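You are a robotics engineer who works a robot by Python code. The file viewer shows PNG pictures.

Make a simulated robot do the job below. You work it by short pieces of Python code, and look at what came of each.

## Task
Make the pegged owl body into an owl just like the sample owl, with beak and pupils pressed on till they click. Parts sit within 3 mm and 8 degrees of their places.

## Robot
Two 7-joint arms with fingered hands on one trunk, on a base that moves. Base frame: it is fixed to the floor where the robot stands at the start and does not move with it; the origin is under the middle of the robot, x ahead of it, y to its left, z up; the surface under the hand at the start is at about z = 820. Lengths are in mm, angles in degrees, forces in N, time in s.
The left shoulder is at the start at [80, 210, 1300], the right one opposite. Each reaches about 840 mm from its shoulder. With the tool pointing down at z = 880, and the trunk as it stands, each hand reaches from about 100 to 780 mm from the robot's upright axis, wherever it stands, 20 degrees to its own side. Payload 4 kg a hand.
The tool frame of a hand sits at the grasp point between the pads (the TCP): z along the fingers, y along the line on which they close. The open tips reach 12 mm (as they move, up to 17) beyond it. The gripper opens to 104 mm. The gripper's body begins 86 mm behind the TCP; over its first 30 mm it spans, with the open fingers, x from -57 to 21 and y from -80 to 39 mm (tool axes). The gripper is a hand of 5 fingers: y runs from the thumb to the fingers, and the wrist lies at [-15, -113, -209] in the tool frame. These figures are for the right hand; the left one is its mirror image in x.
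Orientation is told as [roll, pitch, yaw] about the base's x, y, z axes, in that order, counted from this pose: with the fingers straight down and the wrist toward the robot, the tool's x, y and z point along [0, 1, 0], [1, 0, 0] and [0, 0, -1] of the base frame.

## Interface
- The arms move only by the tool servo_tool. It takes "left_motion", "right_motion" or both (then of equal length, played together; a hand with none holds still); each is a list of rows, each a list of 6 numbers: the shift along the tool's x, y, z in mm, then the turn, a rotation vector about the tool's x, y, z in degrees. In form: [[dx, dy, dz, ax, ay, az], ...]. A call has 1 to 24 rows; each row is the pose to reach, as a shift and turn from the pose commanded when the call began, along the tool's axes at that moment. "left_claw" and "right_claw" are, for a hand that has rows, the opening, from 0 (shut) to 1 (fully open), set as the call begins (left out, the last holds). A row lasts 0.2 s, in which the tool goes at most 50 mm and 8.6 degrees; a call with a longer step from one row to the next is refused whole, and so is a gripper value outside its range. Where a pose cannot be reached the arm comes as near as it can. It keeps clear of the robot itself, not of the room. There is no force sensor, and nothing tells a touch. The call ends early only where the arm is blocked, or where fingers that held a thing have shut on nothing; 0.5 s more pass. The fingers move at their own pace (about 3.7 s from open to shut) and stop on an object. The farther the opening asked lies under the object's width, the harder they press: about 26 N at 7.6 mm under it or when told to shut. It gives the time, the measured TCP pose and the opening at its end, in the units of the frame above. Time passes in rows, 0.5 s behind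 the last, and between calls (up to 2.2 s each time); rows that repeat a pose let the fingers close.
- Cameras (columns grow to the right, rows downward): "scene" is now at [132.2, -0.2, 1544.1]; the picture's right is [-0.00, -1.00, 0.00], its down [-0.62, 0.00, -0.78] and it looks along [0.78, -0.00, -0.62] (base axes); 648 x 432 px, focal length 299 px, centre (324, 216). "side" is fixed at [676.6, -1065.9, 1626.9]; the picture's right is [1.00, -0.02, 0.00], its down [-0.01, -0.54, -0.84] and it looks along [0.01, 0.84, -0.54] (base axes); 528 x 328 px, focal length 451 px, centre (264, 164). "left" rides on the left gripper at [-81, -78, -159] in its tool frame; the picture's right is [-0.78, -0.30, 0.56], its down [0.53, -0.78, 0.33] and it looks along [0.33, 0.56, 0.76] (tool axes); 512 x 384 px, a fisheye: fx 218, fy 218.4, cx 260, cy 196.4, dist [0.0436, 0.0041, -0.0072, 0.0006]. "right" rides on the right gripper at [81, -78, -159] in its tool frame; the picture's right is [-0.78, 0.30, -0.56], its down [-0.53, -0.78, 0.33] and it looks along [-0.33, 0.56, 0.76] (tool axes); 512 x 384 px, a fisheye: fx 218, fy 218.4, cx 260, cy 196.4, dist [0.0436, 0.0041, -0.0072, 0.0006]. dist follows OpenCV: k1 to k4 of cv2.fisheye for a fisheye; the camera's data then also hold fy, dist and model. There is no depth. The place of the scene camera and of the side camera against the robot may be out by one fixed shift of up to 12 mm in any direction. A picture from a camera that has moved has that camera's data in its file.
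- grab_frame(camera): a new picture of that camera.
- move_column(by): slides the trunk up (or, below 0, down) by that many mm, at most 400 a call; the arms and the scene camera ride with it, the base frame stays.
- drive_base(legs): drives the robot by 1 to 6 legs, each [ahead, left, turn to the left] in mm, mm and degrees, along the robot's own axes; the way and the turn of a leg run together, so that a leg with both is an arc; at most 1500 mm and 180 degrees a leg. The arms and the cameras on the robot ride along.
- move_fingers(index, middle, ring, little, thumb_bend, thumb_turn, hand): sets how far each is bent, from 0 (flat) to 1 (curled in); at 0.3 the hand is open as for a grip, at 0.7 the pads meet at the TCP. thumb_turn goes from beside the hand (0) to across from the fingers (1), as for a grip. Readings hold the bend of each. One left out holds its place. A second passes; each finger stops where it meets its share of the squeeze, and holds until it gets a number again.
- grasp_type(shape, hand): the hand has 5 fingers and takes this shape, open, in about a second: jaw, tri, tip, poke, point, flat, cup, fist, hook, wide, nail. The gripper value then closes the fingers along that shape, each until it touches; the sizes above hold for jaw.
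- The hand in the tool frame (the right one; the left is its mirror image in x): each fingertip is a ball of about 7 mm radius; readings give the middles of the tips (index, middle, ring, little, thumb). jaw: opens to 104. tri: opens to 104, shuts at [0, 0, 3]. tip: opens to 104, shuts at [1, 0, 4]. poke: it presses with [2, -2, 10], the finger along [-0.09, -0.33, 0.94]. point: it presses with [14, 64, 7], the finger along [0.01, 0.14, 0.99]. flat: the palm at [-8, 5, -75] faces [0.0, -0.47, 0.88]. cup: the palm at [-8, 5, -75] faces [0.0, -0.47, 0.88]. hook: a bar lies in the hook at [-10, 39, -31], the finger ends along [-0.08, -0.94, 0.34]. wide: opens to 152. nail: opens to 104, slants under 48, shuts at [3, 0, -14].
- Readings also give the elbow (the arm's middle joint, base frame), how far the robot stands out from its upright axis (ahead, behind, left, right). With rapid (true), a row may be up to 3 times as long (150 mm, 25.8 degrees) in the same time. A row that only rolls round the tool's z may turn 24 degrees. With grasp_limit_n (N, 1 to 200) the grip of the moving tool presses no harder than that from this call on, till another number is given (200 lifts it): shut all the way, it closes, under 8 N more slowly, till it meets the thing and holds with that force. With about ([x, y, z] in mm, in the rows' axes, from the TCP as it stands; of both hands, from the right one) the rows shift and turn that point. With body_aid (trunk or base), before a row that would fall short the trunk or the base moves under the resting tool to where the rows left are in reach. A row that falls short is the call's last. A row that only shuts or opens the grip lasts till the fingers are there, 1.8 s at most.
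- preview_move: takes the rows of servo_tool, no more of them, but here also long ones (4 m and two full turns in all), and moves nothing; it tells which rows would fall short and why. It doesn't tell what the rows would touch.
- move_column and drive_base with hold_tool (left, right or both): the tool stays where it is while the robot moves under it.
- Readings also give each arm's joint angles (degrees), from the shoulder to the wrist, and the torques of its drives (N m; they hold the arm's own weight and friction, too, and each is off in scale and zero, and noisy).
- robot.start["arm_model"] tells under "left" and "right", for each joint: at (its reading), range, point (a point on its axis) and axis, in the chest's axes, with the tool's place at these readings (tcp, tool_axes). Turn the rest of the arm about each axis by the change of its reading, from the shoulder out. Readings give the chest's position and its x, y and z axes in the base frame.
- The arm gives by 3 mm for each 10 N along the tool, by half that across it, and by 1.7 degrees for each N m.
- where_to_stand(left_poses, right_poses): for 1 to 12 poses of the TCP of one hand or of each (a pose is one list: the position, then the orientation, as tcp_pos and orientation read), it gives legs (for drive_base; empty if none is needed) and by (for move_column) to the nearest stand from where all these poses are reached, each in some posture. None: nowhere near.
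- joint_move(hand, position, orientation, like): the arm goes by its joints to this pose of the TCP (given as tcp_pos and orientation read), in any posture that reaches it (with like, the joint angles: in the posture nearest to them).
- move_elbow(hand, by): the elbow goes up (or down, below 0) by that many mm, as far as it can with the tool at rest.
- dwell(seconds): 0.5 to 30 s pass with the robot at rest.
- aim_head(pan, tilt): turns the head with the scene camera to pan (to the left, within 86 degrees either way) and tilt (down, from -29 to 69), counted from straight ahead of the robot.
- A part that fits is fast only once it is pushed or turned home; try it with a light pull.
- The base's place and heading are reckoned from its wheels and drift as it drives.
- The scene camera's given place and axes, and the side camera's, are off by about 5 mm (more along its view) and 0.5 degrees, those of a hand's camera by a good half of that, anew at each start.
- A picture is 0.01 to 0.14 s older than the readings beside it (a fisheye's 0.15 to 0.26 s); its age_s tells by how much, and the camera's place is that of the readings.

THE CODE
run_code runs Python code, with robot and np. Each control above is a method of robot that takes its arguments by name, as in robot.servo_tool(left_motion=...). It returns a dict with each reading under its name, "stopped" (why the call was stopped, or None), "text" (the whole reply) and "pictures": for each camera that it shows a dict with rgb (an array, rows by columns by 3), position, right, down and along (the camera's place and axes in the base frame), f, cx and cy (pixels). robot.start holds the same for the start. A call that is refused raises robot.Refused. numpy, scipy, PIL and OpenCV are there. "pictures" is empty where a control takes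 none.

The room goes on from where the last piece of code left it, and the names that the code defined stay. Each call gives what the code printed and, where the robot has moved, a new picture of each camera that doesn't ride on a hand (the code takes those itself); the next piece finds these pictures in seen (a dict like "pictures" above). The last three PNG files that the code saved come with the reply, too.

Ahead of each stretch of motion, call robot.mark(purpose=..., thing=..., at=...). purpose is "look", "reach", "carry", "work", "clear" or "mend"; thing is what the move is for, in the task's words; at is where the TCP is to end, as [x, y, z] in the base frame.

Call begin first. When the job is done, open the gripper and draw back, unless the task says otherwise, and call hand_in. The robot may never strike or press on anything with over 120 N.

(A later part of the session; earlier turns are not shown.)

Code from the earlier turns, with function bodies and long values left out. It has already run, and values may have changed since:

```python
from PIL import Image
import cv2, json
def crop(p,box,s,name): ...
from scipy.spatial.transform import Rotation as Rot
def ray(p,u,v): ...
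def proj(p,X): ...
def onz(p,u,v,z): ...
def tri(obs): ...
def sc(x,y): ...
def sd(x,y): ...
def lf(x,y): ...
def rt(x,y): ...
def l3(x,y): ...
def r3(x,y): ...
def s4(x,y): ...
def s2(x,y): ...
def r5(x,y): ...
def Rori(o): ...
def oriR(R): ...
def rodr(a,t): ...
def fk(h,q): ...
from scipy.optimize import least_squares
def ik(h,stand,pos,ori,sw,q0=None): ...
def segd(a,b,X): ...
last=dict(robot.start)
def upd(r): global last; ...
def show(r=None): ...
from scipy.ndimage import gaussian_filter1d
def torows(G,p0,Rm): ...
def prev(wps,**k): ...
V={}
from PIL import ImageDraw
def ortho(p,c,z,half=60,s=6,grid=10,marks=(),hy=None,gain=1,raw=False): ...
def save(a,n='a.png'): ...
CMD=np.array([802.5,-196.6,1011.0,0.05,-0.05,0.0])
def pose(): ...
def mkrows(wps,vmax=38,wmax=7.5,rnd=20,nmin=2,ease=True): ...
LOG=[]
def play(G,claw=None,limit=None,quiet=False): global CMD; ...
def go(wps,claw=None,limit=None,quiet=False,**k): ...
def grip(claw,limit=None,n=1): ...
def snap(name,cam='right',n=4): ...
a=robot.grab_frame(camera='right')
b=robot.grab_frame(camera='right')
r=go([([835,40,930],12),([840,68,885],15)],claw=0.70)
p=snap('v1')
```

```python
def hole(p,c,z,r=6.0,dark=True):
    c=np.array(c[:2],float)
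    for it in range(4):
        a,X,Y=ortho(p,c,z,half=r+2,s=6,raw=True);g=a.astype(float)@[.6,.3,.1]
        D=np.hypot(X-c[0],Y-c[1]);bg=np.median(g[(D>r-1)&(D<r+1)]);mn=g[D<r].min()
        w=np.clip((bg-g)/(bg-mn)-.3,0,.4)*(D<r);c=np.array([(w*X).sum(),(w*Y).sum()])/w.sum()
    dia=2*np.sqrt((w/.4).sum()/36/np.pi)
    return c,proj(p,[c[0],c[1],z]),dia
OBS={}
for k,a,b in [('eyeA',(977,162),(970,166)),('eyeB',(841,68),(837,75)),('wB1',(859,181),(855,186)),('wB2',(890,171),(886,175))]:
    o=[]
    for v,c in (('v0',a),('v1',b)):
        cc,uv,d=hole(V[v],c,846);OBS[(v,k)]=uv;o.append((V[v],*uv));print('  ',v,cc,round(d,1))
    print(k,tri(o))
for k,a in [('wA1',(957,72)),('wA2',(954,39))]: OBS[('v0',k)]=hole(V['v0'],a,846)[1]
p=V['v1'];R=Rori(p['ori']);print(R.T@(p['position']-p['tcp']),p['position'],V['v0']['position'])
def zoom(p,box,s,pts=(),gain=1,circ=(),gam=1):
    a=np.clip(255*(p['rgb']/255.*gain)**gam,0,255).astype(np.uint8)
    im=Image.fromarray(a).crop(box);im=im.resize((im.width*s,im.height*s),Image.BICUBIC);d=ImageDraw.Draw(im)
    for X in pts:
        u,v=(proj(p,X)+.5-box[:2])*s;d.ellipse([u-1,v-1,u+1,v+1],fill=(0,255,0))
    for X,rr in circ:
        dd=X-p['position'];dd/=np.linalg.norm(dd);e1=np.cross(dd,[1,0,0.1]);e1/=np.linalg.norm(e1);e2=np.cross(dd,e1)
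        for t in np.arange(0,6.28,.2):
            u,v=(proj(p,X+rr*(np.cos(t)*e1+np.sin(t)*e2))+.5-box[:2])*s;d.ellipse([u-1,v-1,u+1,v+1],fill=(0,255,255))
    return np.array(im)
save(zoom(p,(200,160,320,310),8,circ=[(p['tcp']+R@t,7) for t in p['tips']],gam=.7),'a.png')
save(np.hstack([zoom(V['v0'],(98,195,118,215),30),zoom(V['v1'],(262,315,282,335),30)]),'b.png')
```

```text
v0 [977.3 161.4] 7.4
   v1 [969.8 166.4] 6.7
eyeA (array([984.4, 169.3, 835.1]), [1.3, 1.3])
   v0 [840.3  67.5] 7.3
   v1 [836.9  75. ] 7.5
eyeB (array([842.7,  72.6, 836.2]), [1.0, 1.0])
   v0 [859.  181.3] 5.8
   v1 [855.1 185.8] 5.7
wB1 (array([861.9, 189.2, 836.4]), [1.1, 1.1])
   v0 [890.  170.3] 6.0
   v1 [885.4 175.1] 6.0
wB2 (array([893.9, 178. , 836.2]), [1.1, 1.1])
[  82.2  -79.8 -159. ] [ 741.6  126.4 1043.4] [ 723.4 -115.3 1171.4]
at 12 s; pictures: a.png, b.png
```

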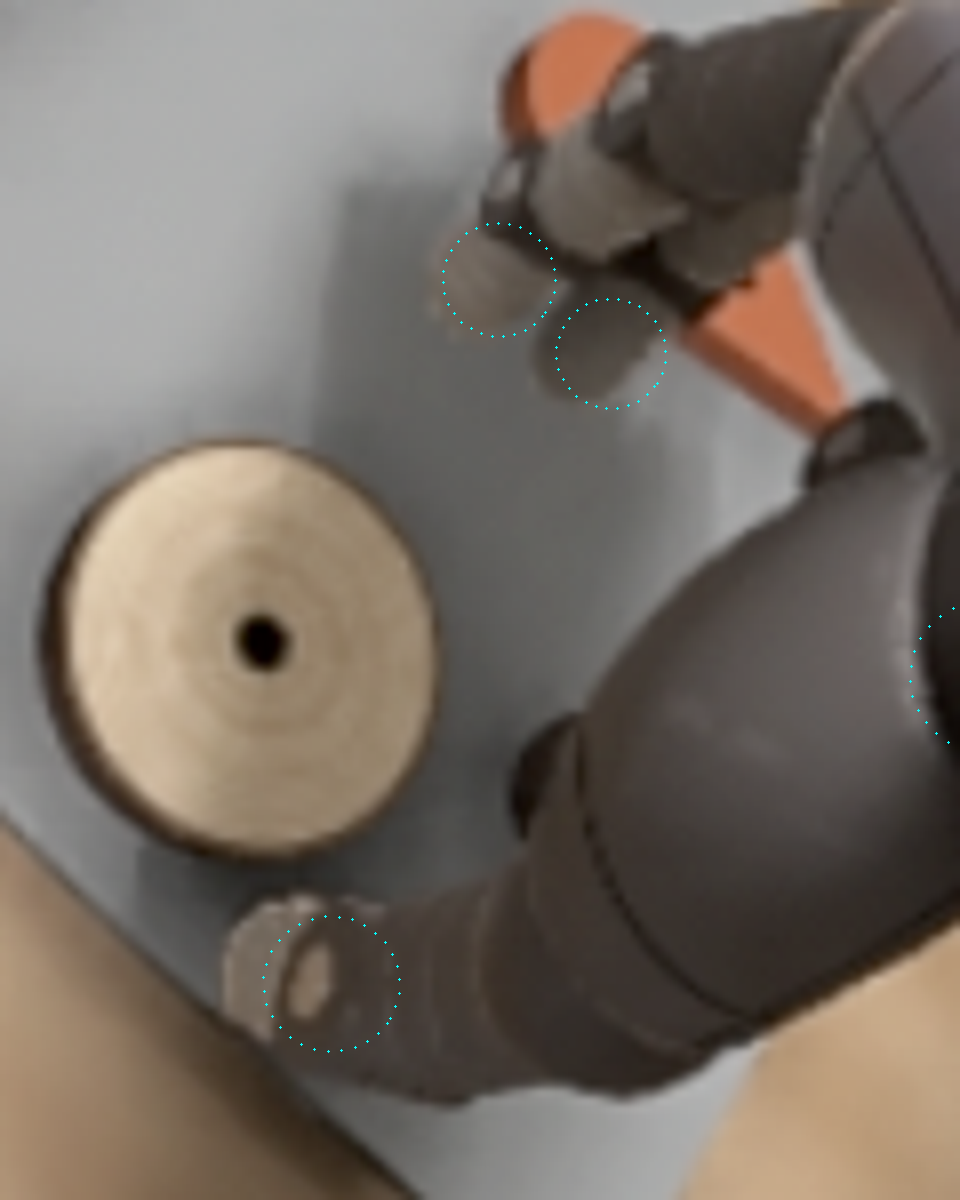

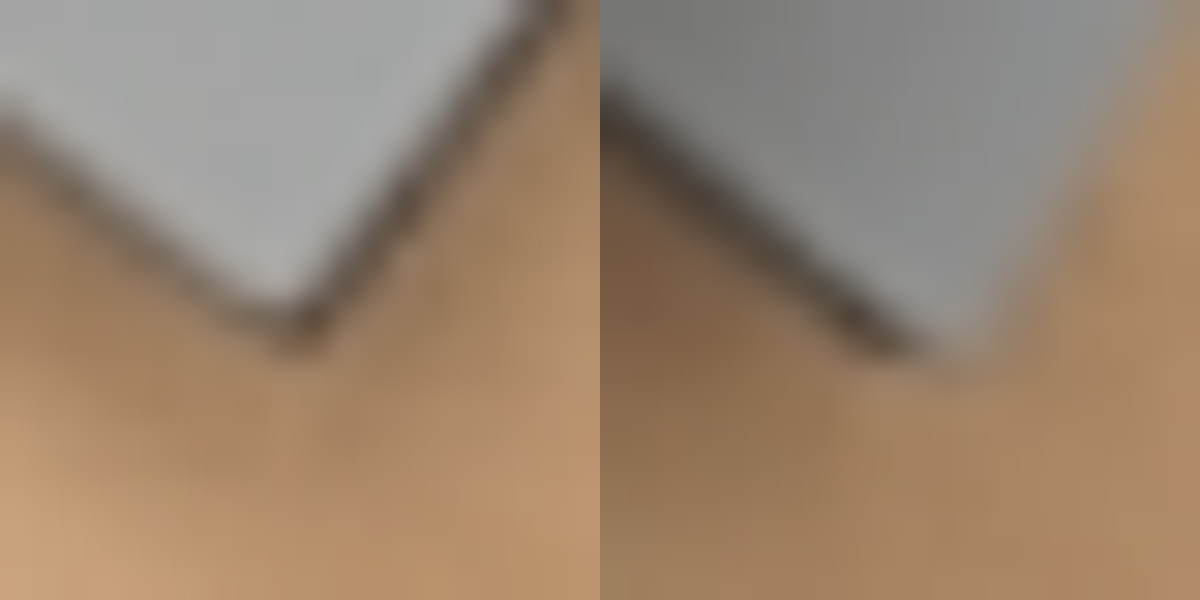

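```python
OBS[('v0','mat2')]=np.array([98+290/30-.5,195+315/30-.5]);OBS[('v1','mat2')]=np.array([262+370/30-.5,315+385/30-.5])
print(tri([(V[v],*OBS[(v,'mat2')]) for v in ('v0','v1')]))
r=go([([842.5,71.3,865],15),([842.5,71.3,839.5],15)],vmax=16,rnd=6)
p=snap('v2');R=Rori(p['ori'])
save(zoom(p,(200,160,320,310),8,circ=[(p['tcp']+R@t,7) for t in p['tips']],gam=.7),'a.png')
save(ortho(p,[900,120],836,half=130,hy=160,s=4,grid=20),'b.png')
print(R.T@(p['position']-p['tcp']),p['position'])
```

```text
(array([799.6, -36.8, 824.3]), [1.3, 1.3])
t 13.8 stop None pos [840.5, 70.6, 839.6] ori [0.2, -0.2, 15.0] w 72.5 elbow [456.9, -90.4, 1006.5] q [17.2, 12.5, 5.3, 82.7, -6.4, -58.2, 9.0] tq [0.04, 9.87, -0.18, 4.91, -0.18, 0.69, 0.11] chest [217.1, -20.1, 1300.0]
  cmd [842.5  71.3 839.5   0.    0.   15. ] err [-2.  -0.7  0.1  0.2 -0.2  0. ] tips [[9.4, 42.7, 4.1], [-9.3, 43.1, 3.9], [-0.4, -44.3, 3.1]]
[  81.   -78.  -159.3] [743.8 128.  998.9]
at 14 s; pictures: scene, side, a.png, b.png
```

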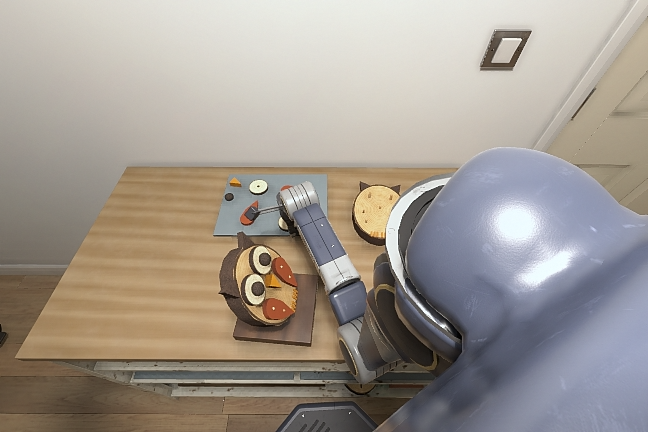

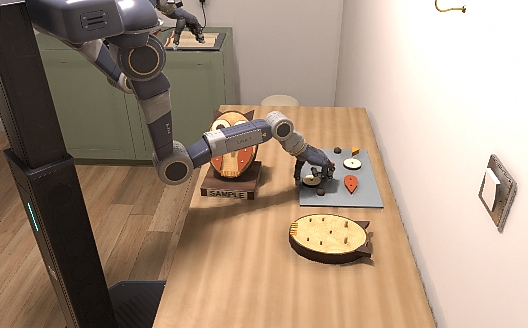

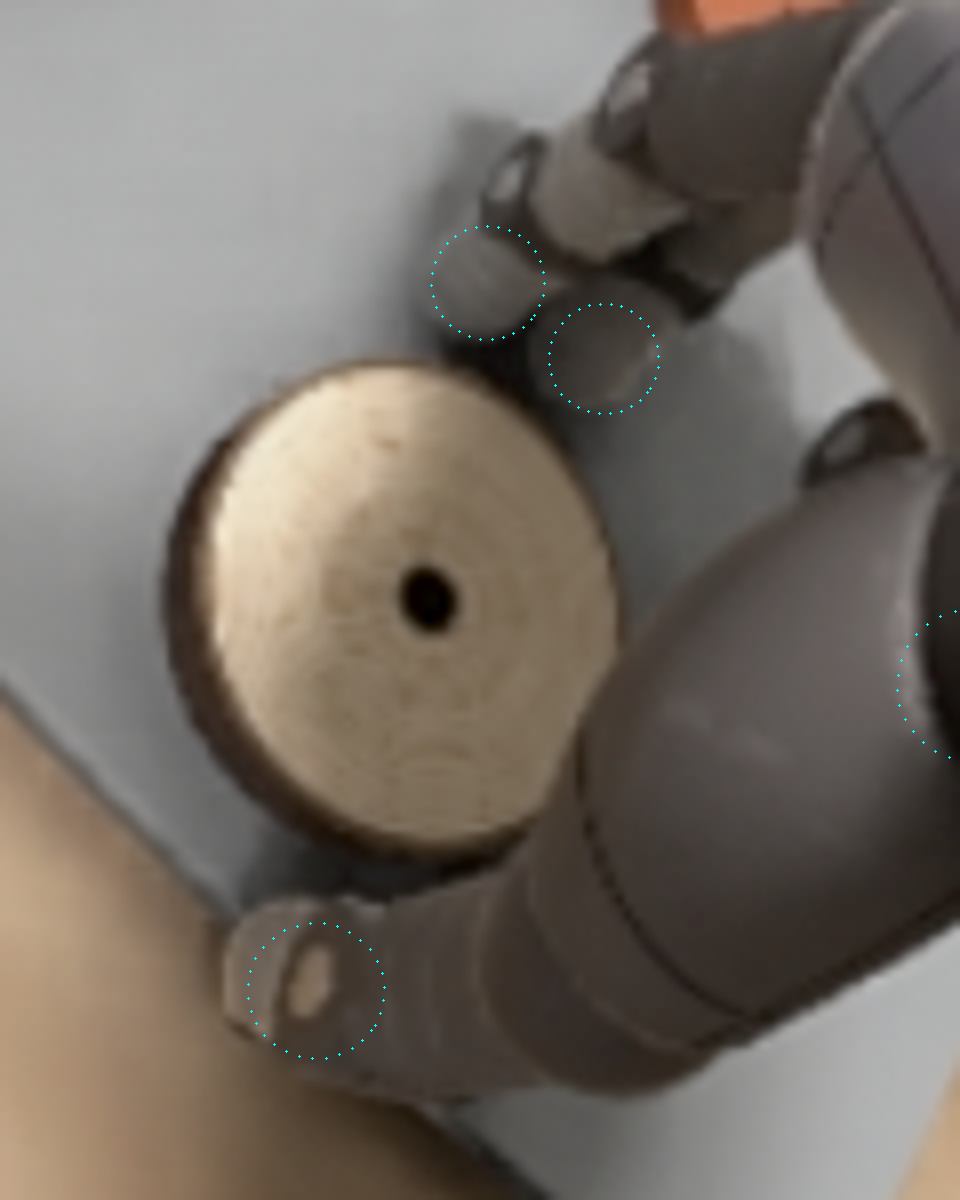

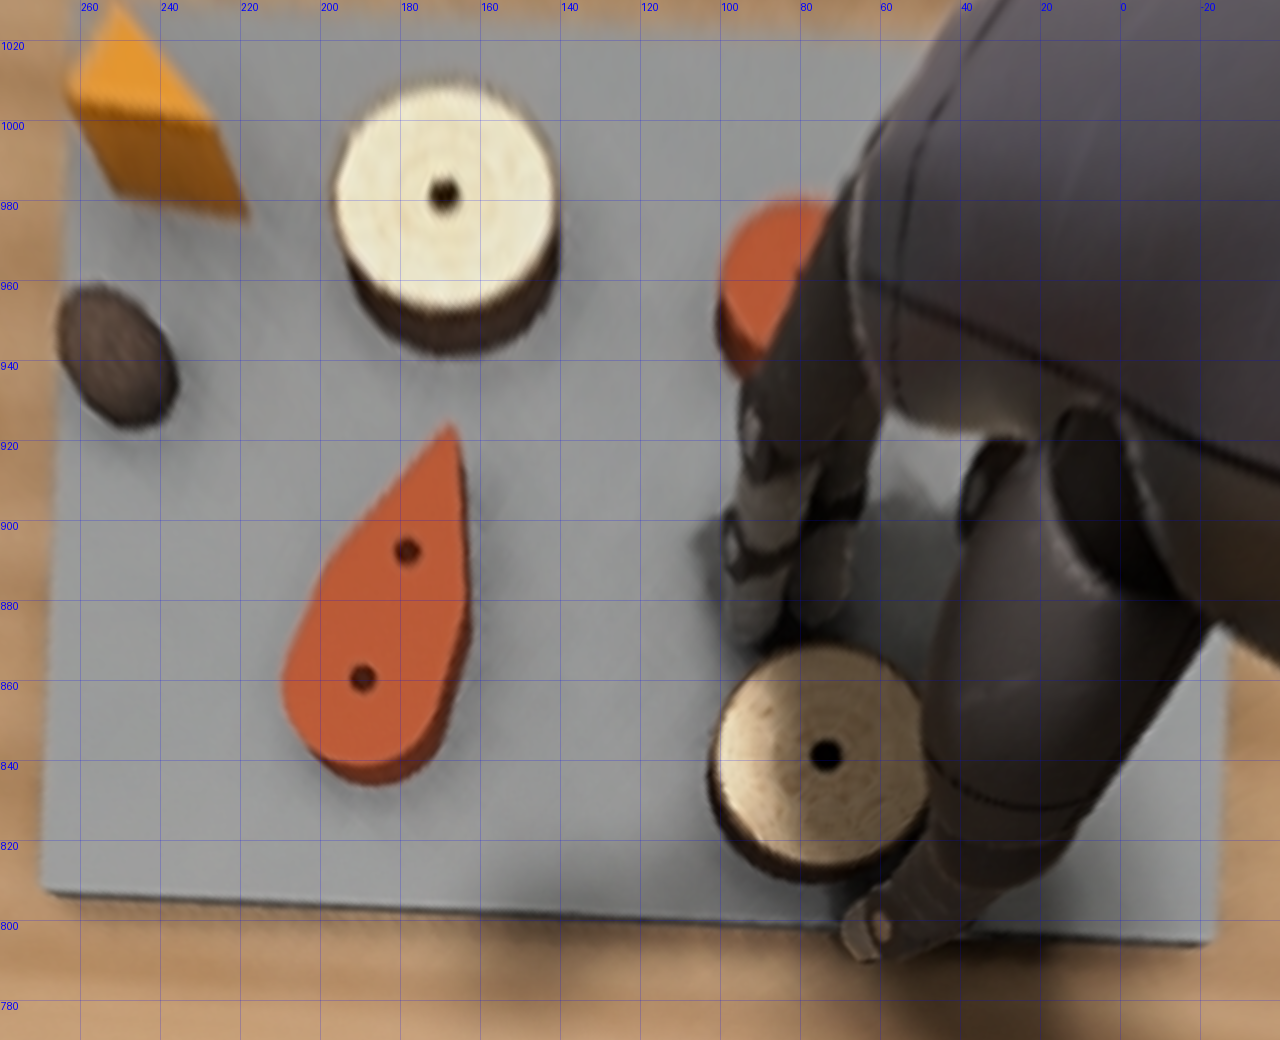

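```python
np.set_printoptions(precision=2,suppress=True,linewidth=150)
PT={'eyeA':[983,169,836],'eyeB':[842,73,836],'wB1':[861,189,836],'wB2':[893,178,836],'mat2':[799,-37,826]}
for k in ['eyeA','eyeB','wB1','wB2']:
    c,uv,d=hole(V['v2'],PT[k],836);OBS[('v2',k)]=uv;print(k,c,d)
def camR(p):
    M=np.array([p['right'],p['down'],p['along']]).T;U,_,Vt=np.linalg.svd(M);return U@Vt
CT=np.array([81.3,-78.1,-159.3])
RT=Rot.from_matrix([Rori(V[k]['ori']).T@camR(V[k]) for k in ['start','swung','v0','v1','v2']]).mean().as_matrix()
def toolpose(p):
    R=camR(p)@RT.T;return np.array(p['position'])-R@CT,R
EXT=np.zeros(6);DV={}
def mkcam(p,ext,dv):
    t,R=toolpose(p);t=t+dv[:3];R=Rot.from_rotvec(np.radians(dv[3:])).as_matrix()@R
    Rc=R@Rot.from_rotvec(np.radians(ext[3:6])).as_matrix()@RT
    q=dict(p);q.update(position=t+R@(CT+ext[:3]),right=Rc[:,0],down=Rc[:,1],along=Rc[:,2],T=t,R=R);return q
def cam(v): return mkcam(V[v],EXT,DV.get(v,np.zeros(6)))
SIG={}
def BA(extra=None,verbose=True,views=None):
    global EXT
    from collections import Counter
    ob={k:u for k,u in OBS.items() if views is None or k[0] in views}
    cnt=Counter(k for v,k in ob);ob={k:u for k,u in ob.items() if cnt[k[1]]>1 and k[1] in PT}
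    vs=sorted({v for v,k in ob},key=list(V).index);ks=sorted({k for v,k in ob})
    x0=np.r_[EXT,np.concatenate([DV.get(v,np.zeros(6)) for v in vs]),np.concatenate([PT[k] for k in ks])].astype(float)
    nv=len(vs)
    def f(x):
        ext=x[:6];dv=x[6:6+6*nv].reshape(-1,6);X=dict(zip(ks,x[6+6*nv:].reshape(-1,3)));res=[ext[:3]/1.5,ext[3:]/.25]
        for v,d in zip(vs,dv):
            q=mkcam(V[v],ext,d);kk=[k for k in ks if (v,k) in ob]
            res+=[d[:3]/.5,d[3:]/.1,(q['T']-V[v]['tcp'])/.7,((proj(q,np.array([X[k] for k in kk]))-np.array([ob[(v,k)] for k in kk]))/np.array([SIG.get(k,.15) for k in kk])[:,None]).ravel()]
        if extra: res.append(np.array(extra(X)))
        return np.concatenate(res)
    s=least_squares(f,x0,loss='soft_l1',f_scale=2);x=s.x;sd_=np.sqrt(np.diag(np.linalg.inv(s.jac.T@s.jac)))
    EXT=x[:6]
    for i,v in enumerate(vs): DV[v]=x[6+6*i:12+6*i]
    for i,k in enumerate(ks): PT[k]=x[6+6*nv+3*i:9+6*nv+3*i]
    if verbose:
        print('cost',s.cost,len(s.fun)-len(x),'ext',EXT,sd_[:6])
        for v in vs: q=cam(v);print(v,DV[v],'T-cmd',q['T']-V[v]['cmd'][:3],'T-read',q['T']-V[v]['tcp'],oriR(q['R']))
        for i,k in enumerate(ks): print(k,PT[k],sd_[6+6*nv+3*i:9+6*nv+3*i],'rms',np.round(np.sqrt(np.mean([(proj(cam(v),PT[k])-ob[(v,k)])**2 for v in vs if (v,k) in ob])),2))
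SIG['mat2']=.5
BA(lambda X:[(X['eyeA'][2]-X['eyeB'][2])/.2,(X['wB1'][2]-X['wB2'][2])/.1])
q=cam('v2');th=np.arange(0,6.28,.1)
ring=lambda c,r,z:[np.array([c[0]+r*np.cos(t),c[1]+r*np.sin(t),z]) for t in th]
z=PT['eyeB'][2]
save(zoom(q,(210,195,290,275),12,pts=ring(PT['eyeB'],28.5,z)+ring(PT['eyeB'],28.5,z-9),gam=.7),'a.png')
u,v=proj(q,PT['eyeA']).astype(int)
save(zoom(q,(u-30,v-30,u+30,v+30),16,pts=ring(PT['eyeA'],28.5,z)+ring(PT['eyeA'],28.5,z-9)),'b.png')
```

```text
eyeA [981.03 168.85] 7.340988396974686
eyeB [841.08  73.37] 7.89761592615536
wB1 [860.35 189.22] 6.425586862174712
wB2 [892.05 178.14] 6.3012664624206245
cost 7.525366322910259 24 ext [-0.43  0.24  0.01  0.09 -0.14 -0.19] [1.48 1.49 1.5  0.17 0.15 0.19]
v0 [ 0.06 -0.41 -0.27 -0.03  0.04  0.02] T-cmd [-0.98 -0.05  0.63] T-read [-0.48  0.55  0.23] [0.09 0.06 0.03]
v1 [ 0.21  0.3  -0.    0.03 -0.04  0.01] T-cmd [-1.97  1.12 -1.32] T-read [-1.47  1.02 -0.32] [ 0.3  -0.02 15.01]
v2 [ 0.36 -0.36  0.27 -0.01  0.02  0.  ] T-cmd [-1.71 -1.23  0.19] T-read [ 0.29 -0.53  0.09] [ 0.25 -0.11 14.98]
eyeA [983.39 168.88 834.47] [2.3  2.02 1.76] rms 0.06
eyeB [842.95  71.87 834.49] [1.81 1.73 1.74] rms 0.05
mat2 [799.92 -38.19 823.18] [1.91 1.82 2.04] rms 0.17
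wB1 [861.63 188.96 834.64] [1.96 1.78 1.93] rms 0.02
wB2 [893.65 177.82 834.64] [2.09 1.83 1.93] rms 0.05
at 14 s; pictures: a.png, b.png
```

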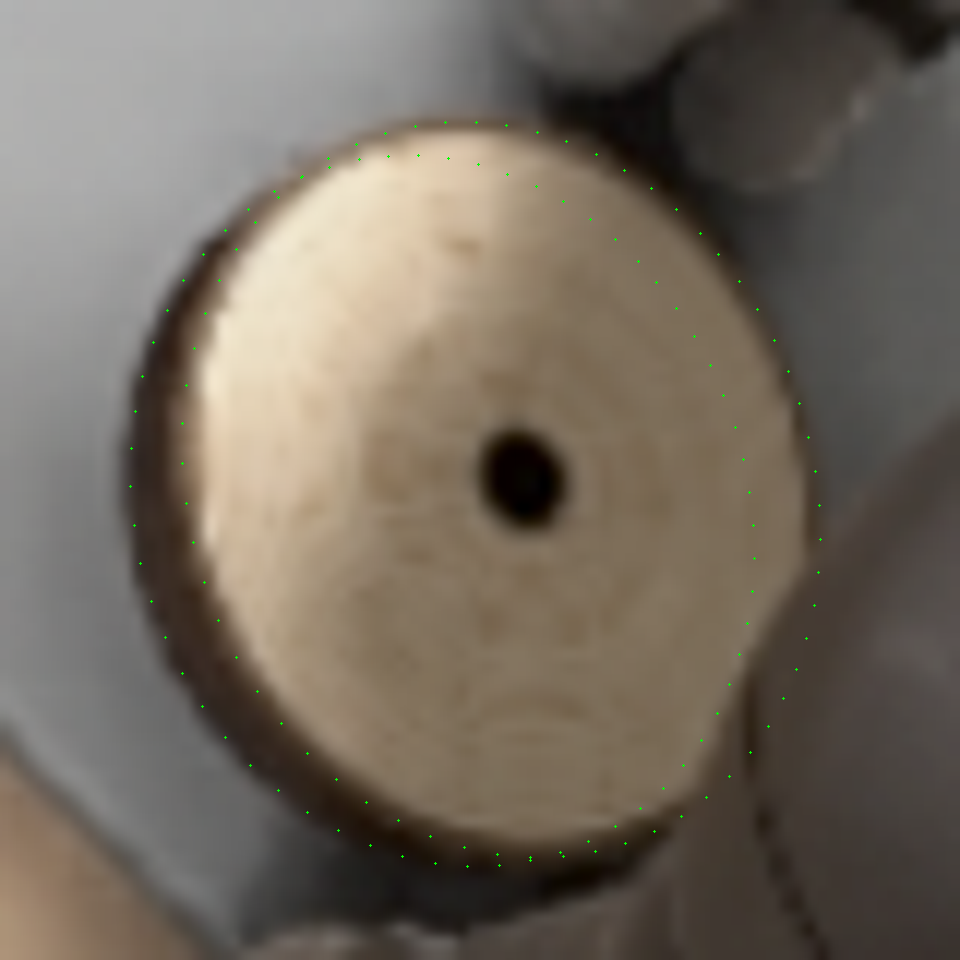

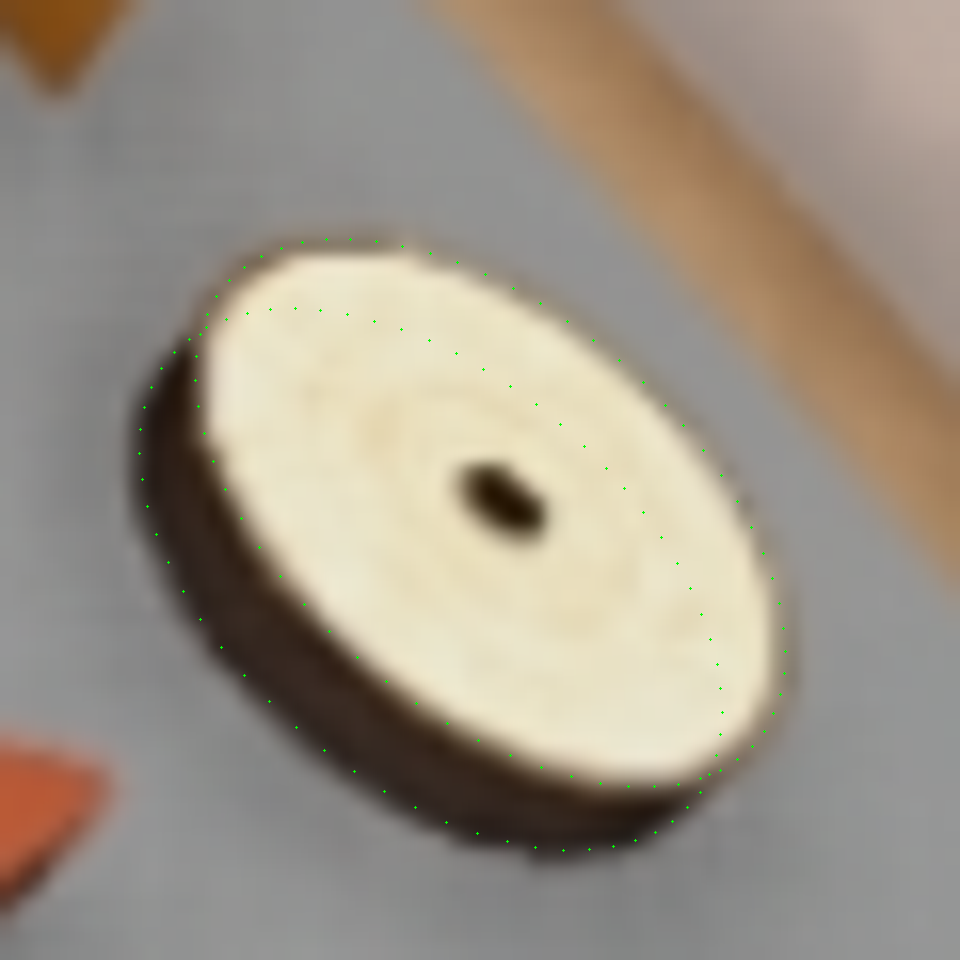

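```python
r=go([([844.2,72.2,835.8],15)],vmax=5)
p=snap('v3');q=cam('v3');print(q['T'])
def tipsW(v): q=cam(v);return [(q['T']+q['R']@V[v]['tips'][i],7) for i in (0,1,4)]
save(zoom(q,(200,160,320,310),8,circ=tipsW('v3'),gam=.7),'a.png')
```

```text
t 14.7 stop None pos [843.9, 72.0, 840.0] ori [0.2, -0.6, 14.9] w 71.5 elbow [458.0, -88.2, 1002.7] q [17.2, 12.8, 5.3, 82.0, -6.7, -57.5, 9.2] tq [-0.09, 9.42, -0.24, 3.42, 0.13, 0.45, 0.1] chest [215.3, -19.9, 1300.7]
  cmd [844.2  72.2 835.8   0.    0.   15. ] err [-0.3 -0.2  4.2  0.2 -0.6 -0.1] tips [[9.4, 42.7, 4.1], [-9.7, 40.7, 3.0], [-0.4, -44.3, 3.1]]
[844.33  71.46 838.77]
at 15 s; pictures: scene, side, a.png
```

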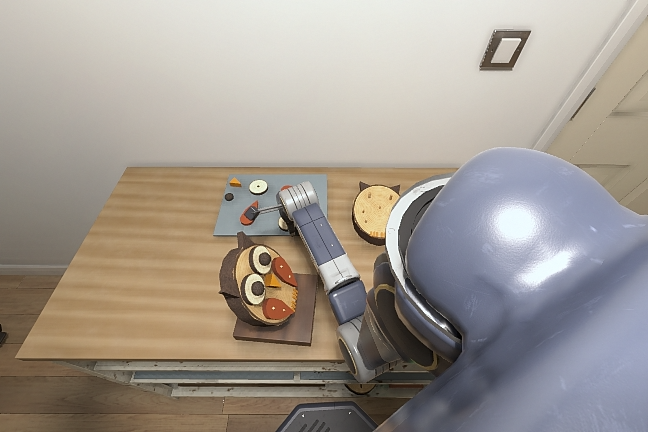

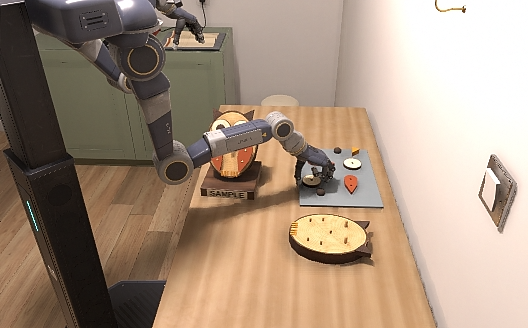

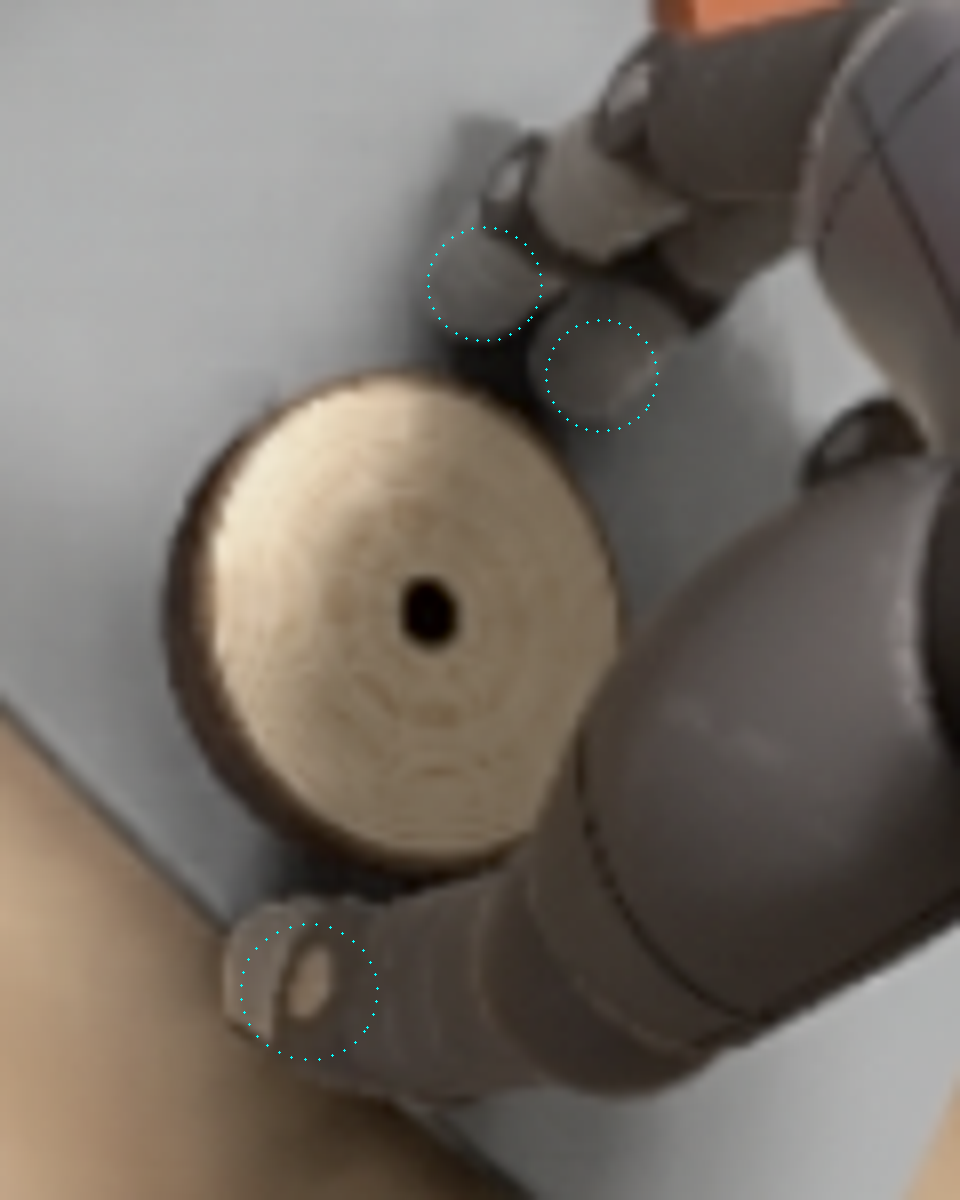

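```python
r=play(np.array([[843.8,72.0,839.3,0,0,15]]*5),claw=0,limit=10)
p=snap('v4');q=cam('v4');print(q['T'])
save(zoom(q,(200,160,320,310),8,circ=tipsW('v4'),gam=.7),'a.png')
for k in ['eyeA','eyeB','wB1','wB2']:
    c,uv,d=hole(q,PT[k],PT[k][2]);print(k,c-PT[k][:2],d)
```

```text
t 16.8 stop None pos [842.8, 70.3, 841.4] ori [0.2, 0.2, 15.0] w 49.7 elbow [458.0, -88.2, 1002.7] q [17.2, 12.9, 5.4, 82.5, -6.3, -58.6, 8.9] tq [0.5, 12.25, 0.01, 6.15, -0.07, 0.91, 0.06] chest [215.7, -18.7, 1300.3]
  cmd [843.8  72.  839.3   0.    0.   15. ] err [-1.  -1.7  2.1  0.2  0.2  0. ] tips [[9.2, 31.9, 3.9], [-8.7, 31.7, 4.3], [-0.1, -34.8, 3.7]]
[842.4   71.37 839.85]
eyeA [-0.72  0.24] 7.421621436735448
eyeB [0.25 0.24] 8.128207284489024
wB1 [-0.45 -0.02] 6.628025705006689
wB2 [-0.54  0.06] 6.375219699864549
at 17 s; pictures: scene, side, a.png
```

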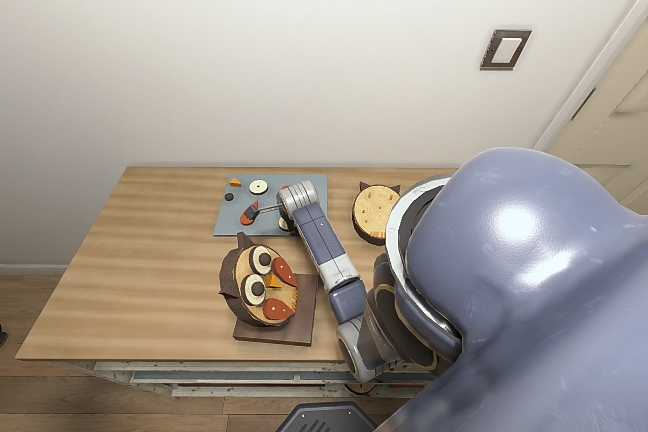

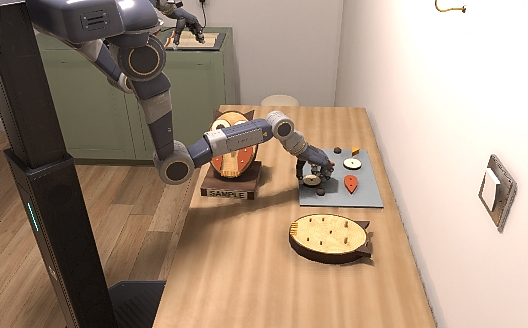

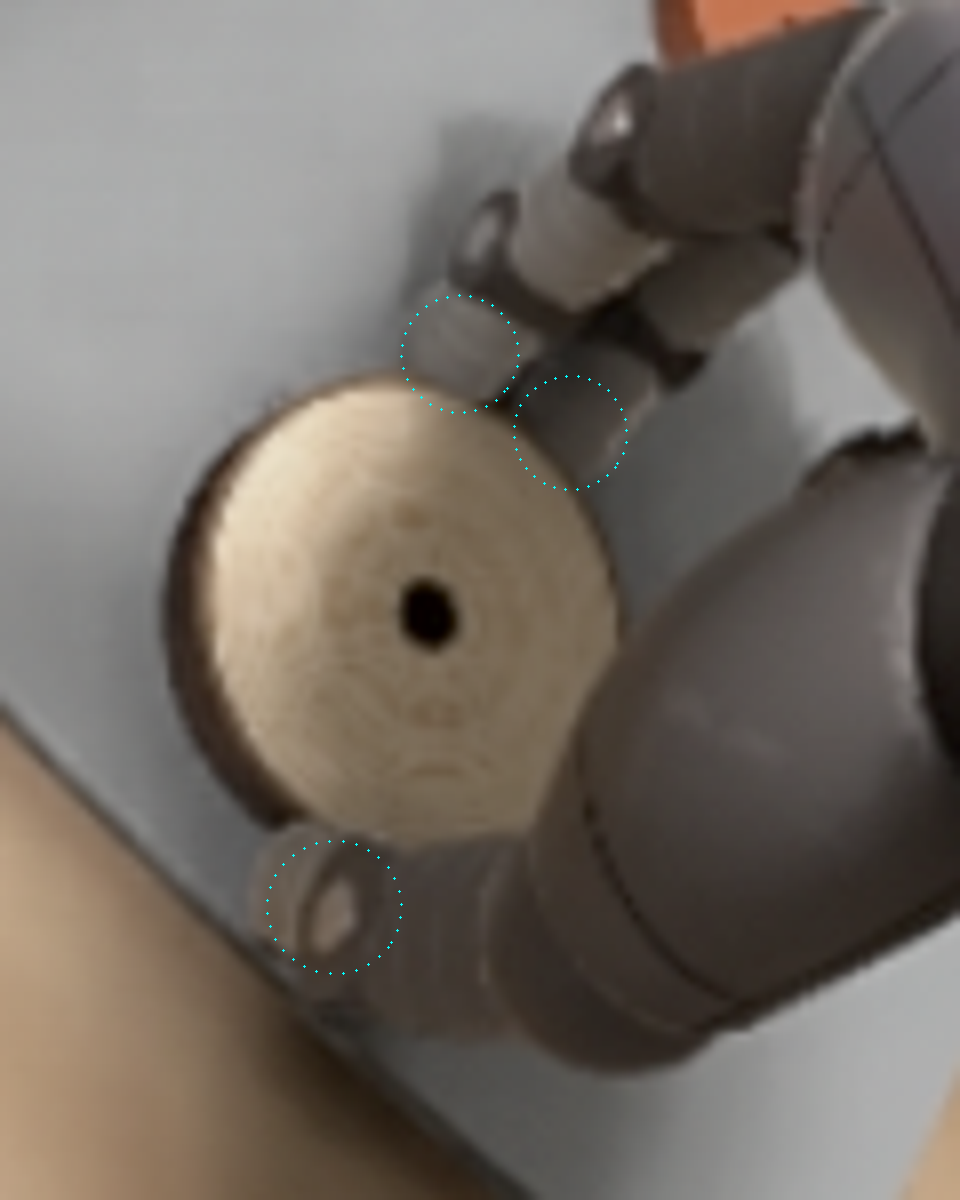

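```python
for k in ['eyeA','wB1','wB2']: OBS[('v4',k)]=hole(cam('v4'),PT[k],PT[k][2])[1]
robot.mark(purpose='carry',thing='eye',at=[906,-163,870])
r=go([([843.8,72.0,875],15)],vmax=12)
p=snap('v5');q=cam('v5');print(q['T'])
save(np.hstack([zoom(cam('v4'),(200,170,310,300),7,gam=.7),zoom(q,(200,170,310,300),7,gam=.7)]),'a.png')
```

```text
t 18.2 stop None pos [842.1, 71.3, 874.9] ori [0.2, 0.2, 15.0] w 49.7 elbow [467.2, -84.5, 1004.2] q [17.1, 14.4, 5.4, 87.6, -6.1, -65.1, 8.2] tq [0.57, 13.33, 0.0, 5.83, -0.1, 0.91, 0.05] chest [215.7, -18.6, 1300.3]
  cmd [843.8  72.  875.    0.    0.   15. ] err [-1.7 -0.7 -0.1  0.2  0.2  0. ] tips [[9.2, 31.9, 3.9], [-8.7, 31.7, 4.3], [-0.1, -34.8, 3.7]]
[842.61  70.65 875.4 ]
at 18 s; pictures: scene, side, a.png
```

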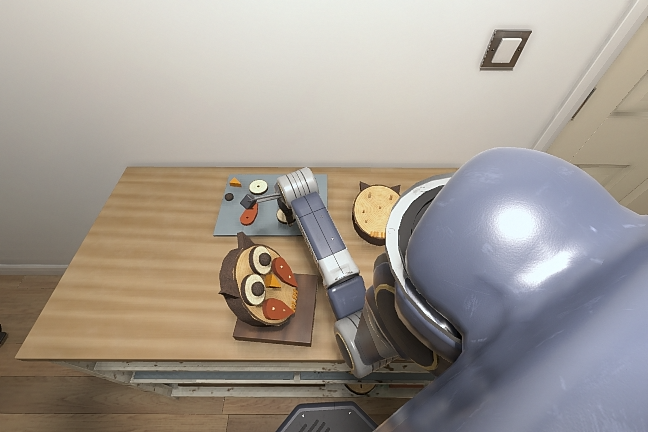

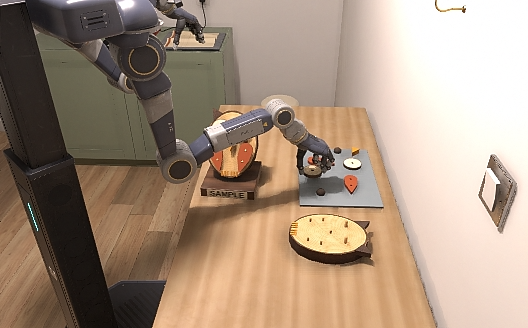

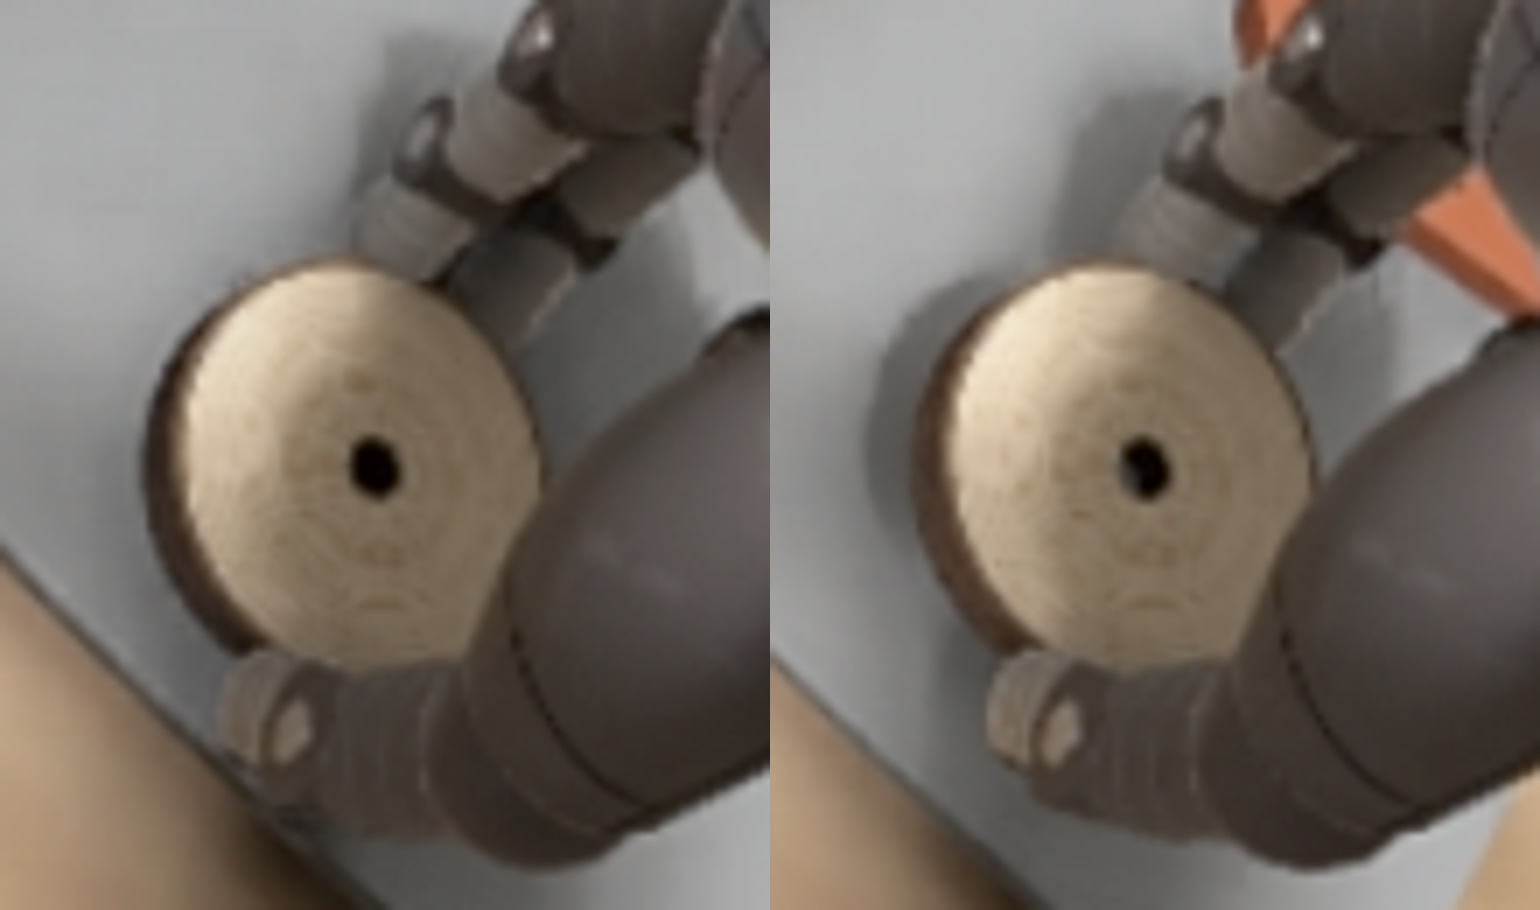

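```python
for k in ['eyeA','wB1','wB2']: OBS[('v5',k)]=hole(cam('v5'),PT[k],PT[k][2])[1]
r=go([([860,0,935],10),([902,-225,962],-5)])
p=snap('v6',n=8);q=cam('v6');print(q['T'])
crop(p,(0,0,512,384),2,'c.png')
save(ortho(q,[860,-190],851,half=110,hy=100,s=5,grid=20),'a.png')
save(ortho(cam('v0'),[860,-190],851,half=110,hy=100,s=5,grid=20),'b.png')
```

```text
t 21.0 stop None pos [900.2, -227.8, 962.8] ori [0.1, 0.1, -4.8] w 49.6 elbow [553.2, -110.8, 1029.6] q [47.7, 29.5, 22.3, 87.5, 1.7, -80.2, -20.4] tq [-0.01, 15.07, -0.87, 5.58, 0.32, 1.02, 0.11] chest [216.7, -19.8, 1299.4]
  cmd [ 902. -225.  962.    0.    0.   -5.] err [-1.8 -2.8  0.8  0.1  0.1  0.2] tips [[9.2, 31.9, 3.9], [-8.7, 31.7, 4.3], [0.0, -34.5, 2.7]]
[ 900.18 -227.57  962.4 ]
at 21 s; pictures: scene, side, c.png, a.png, b.png
```

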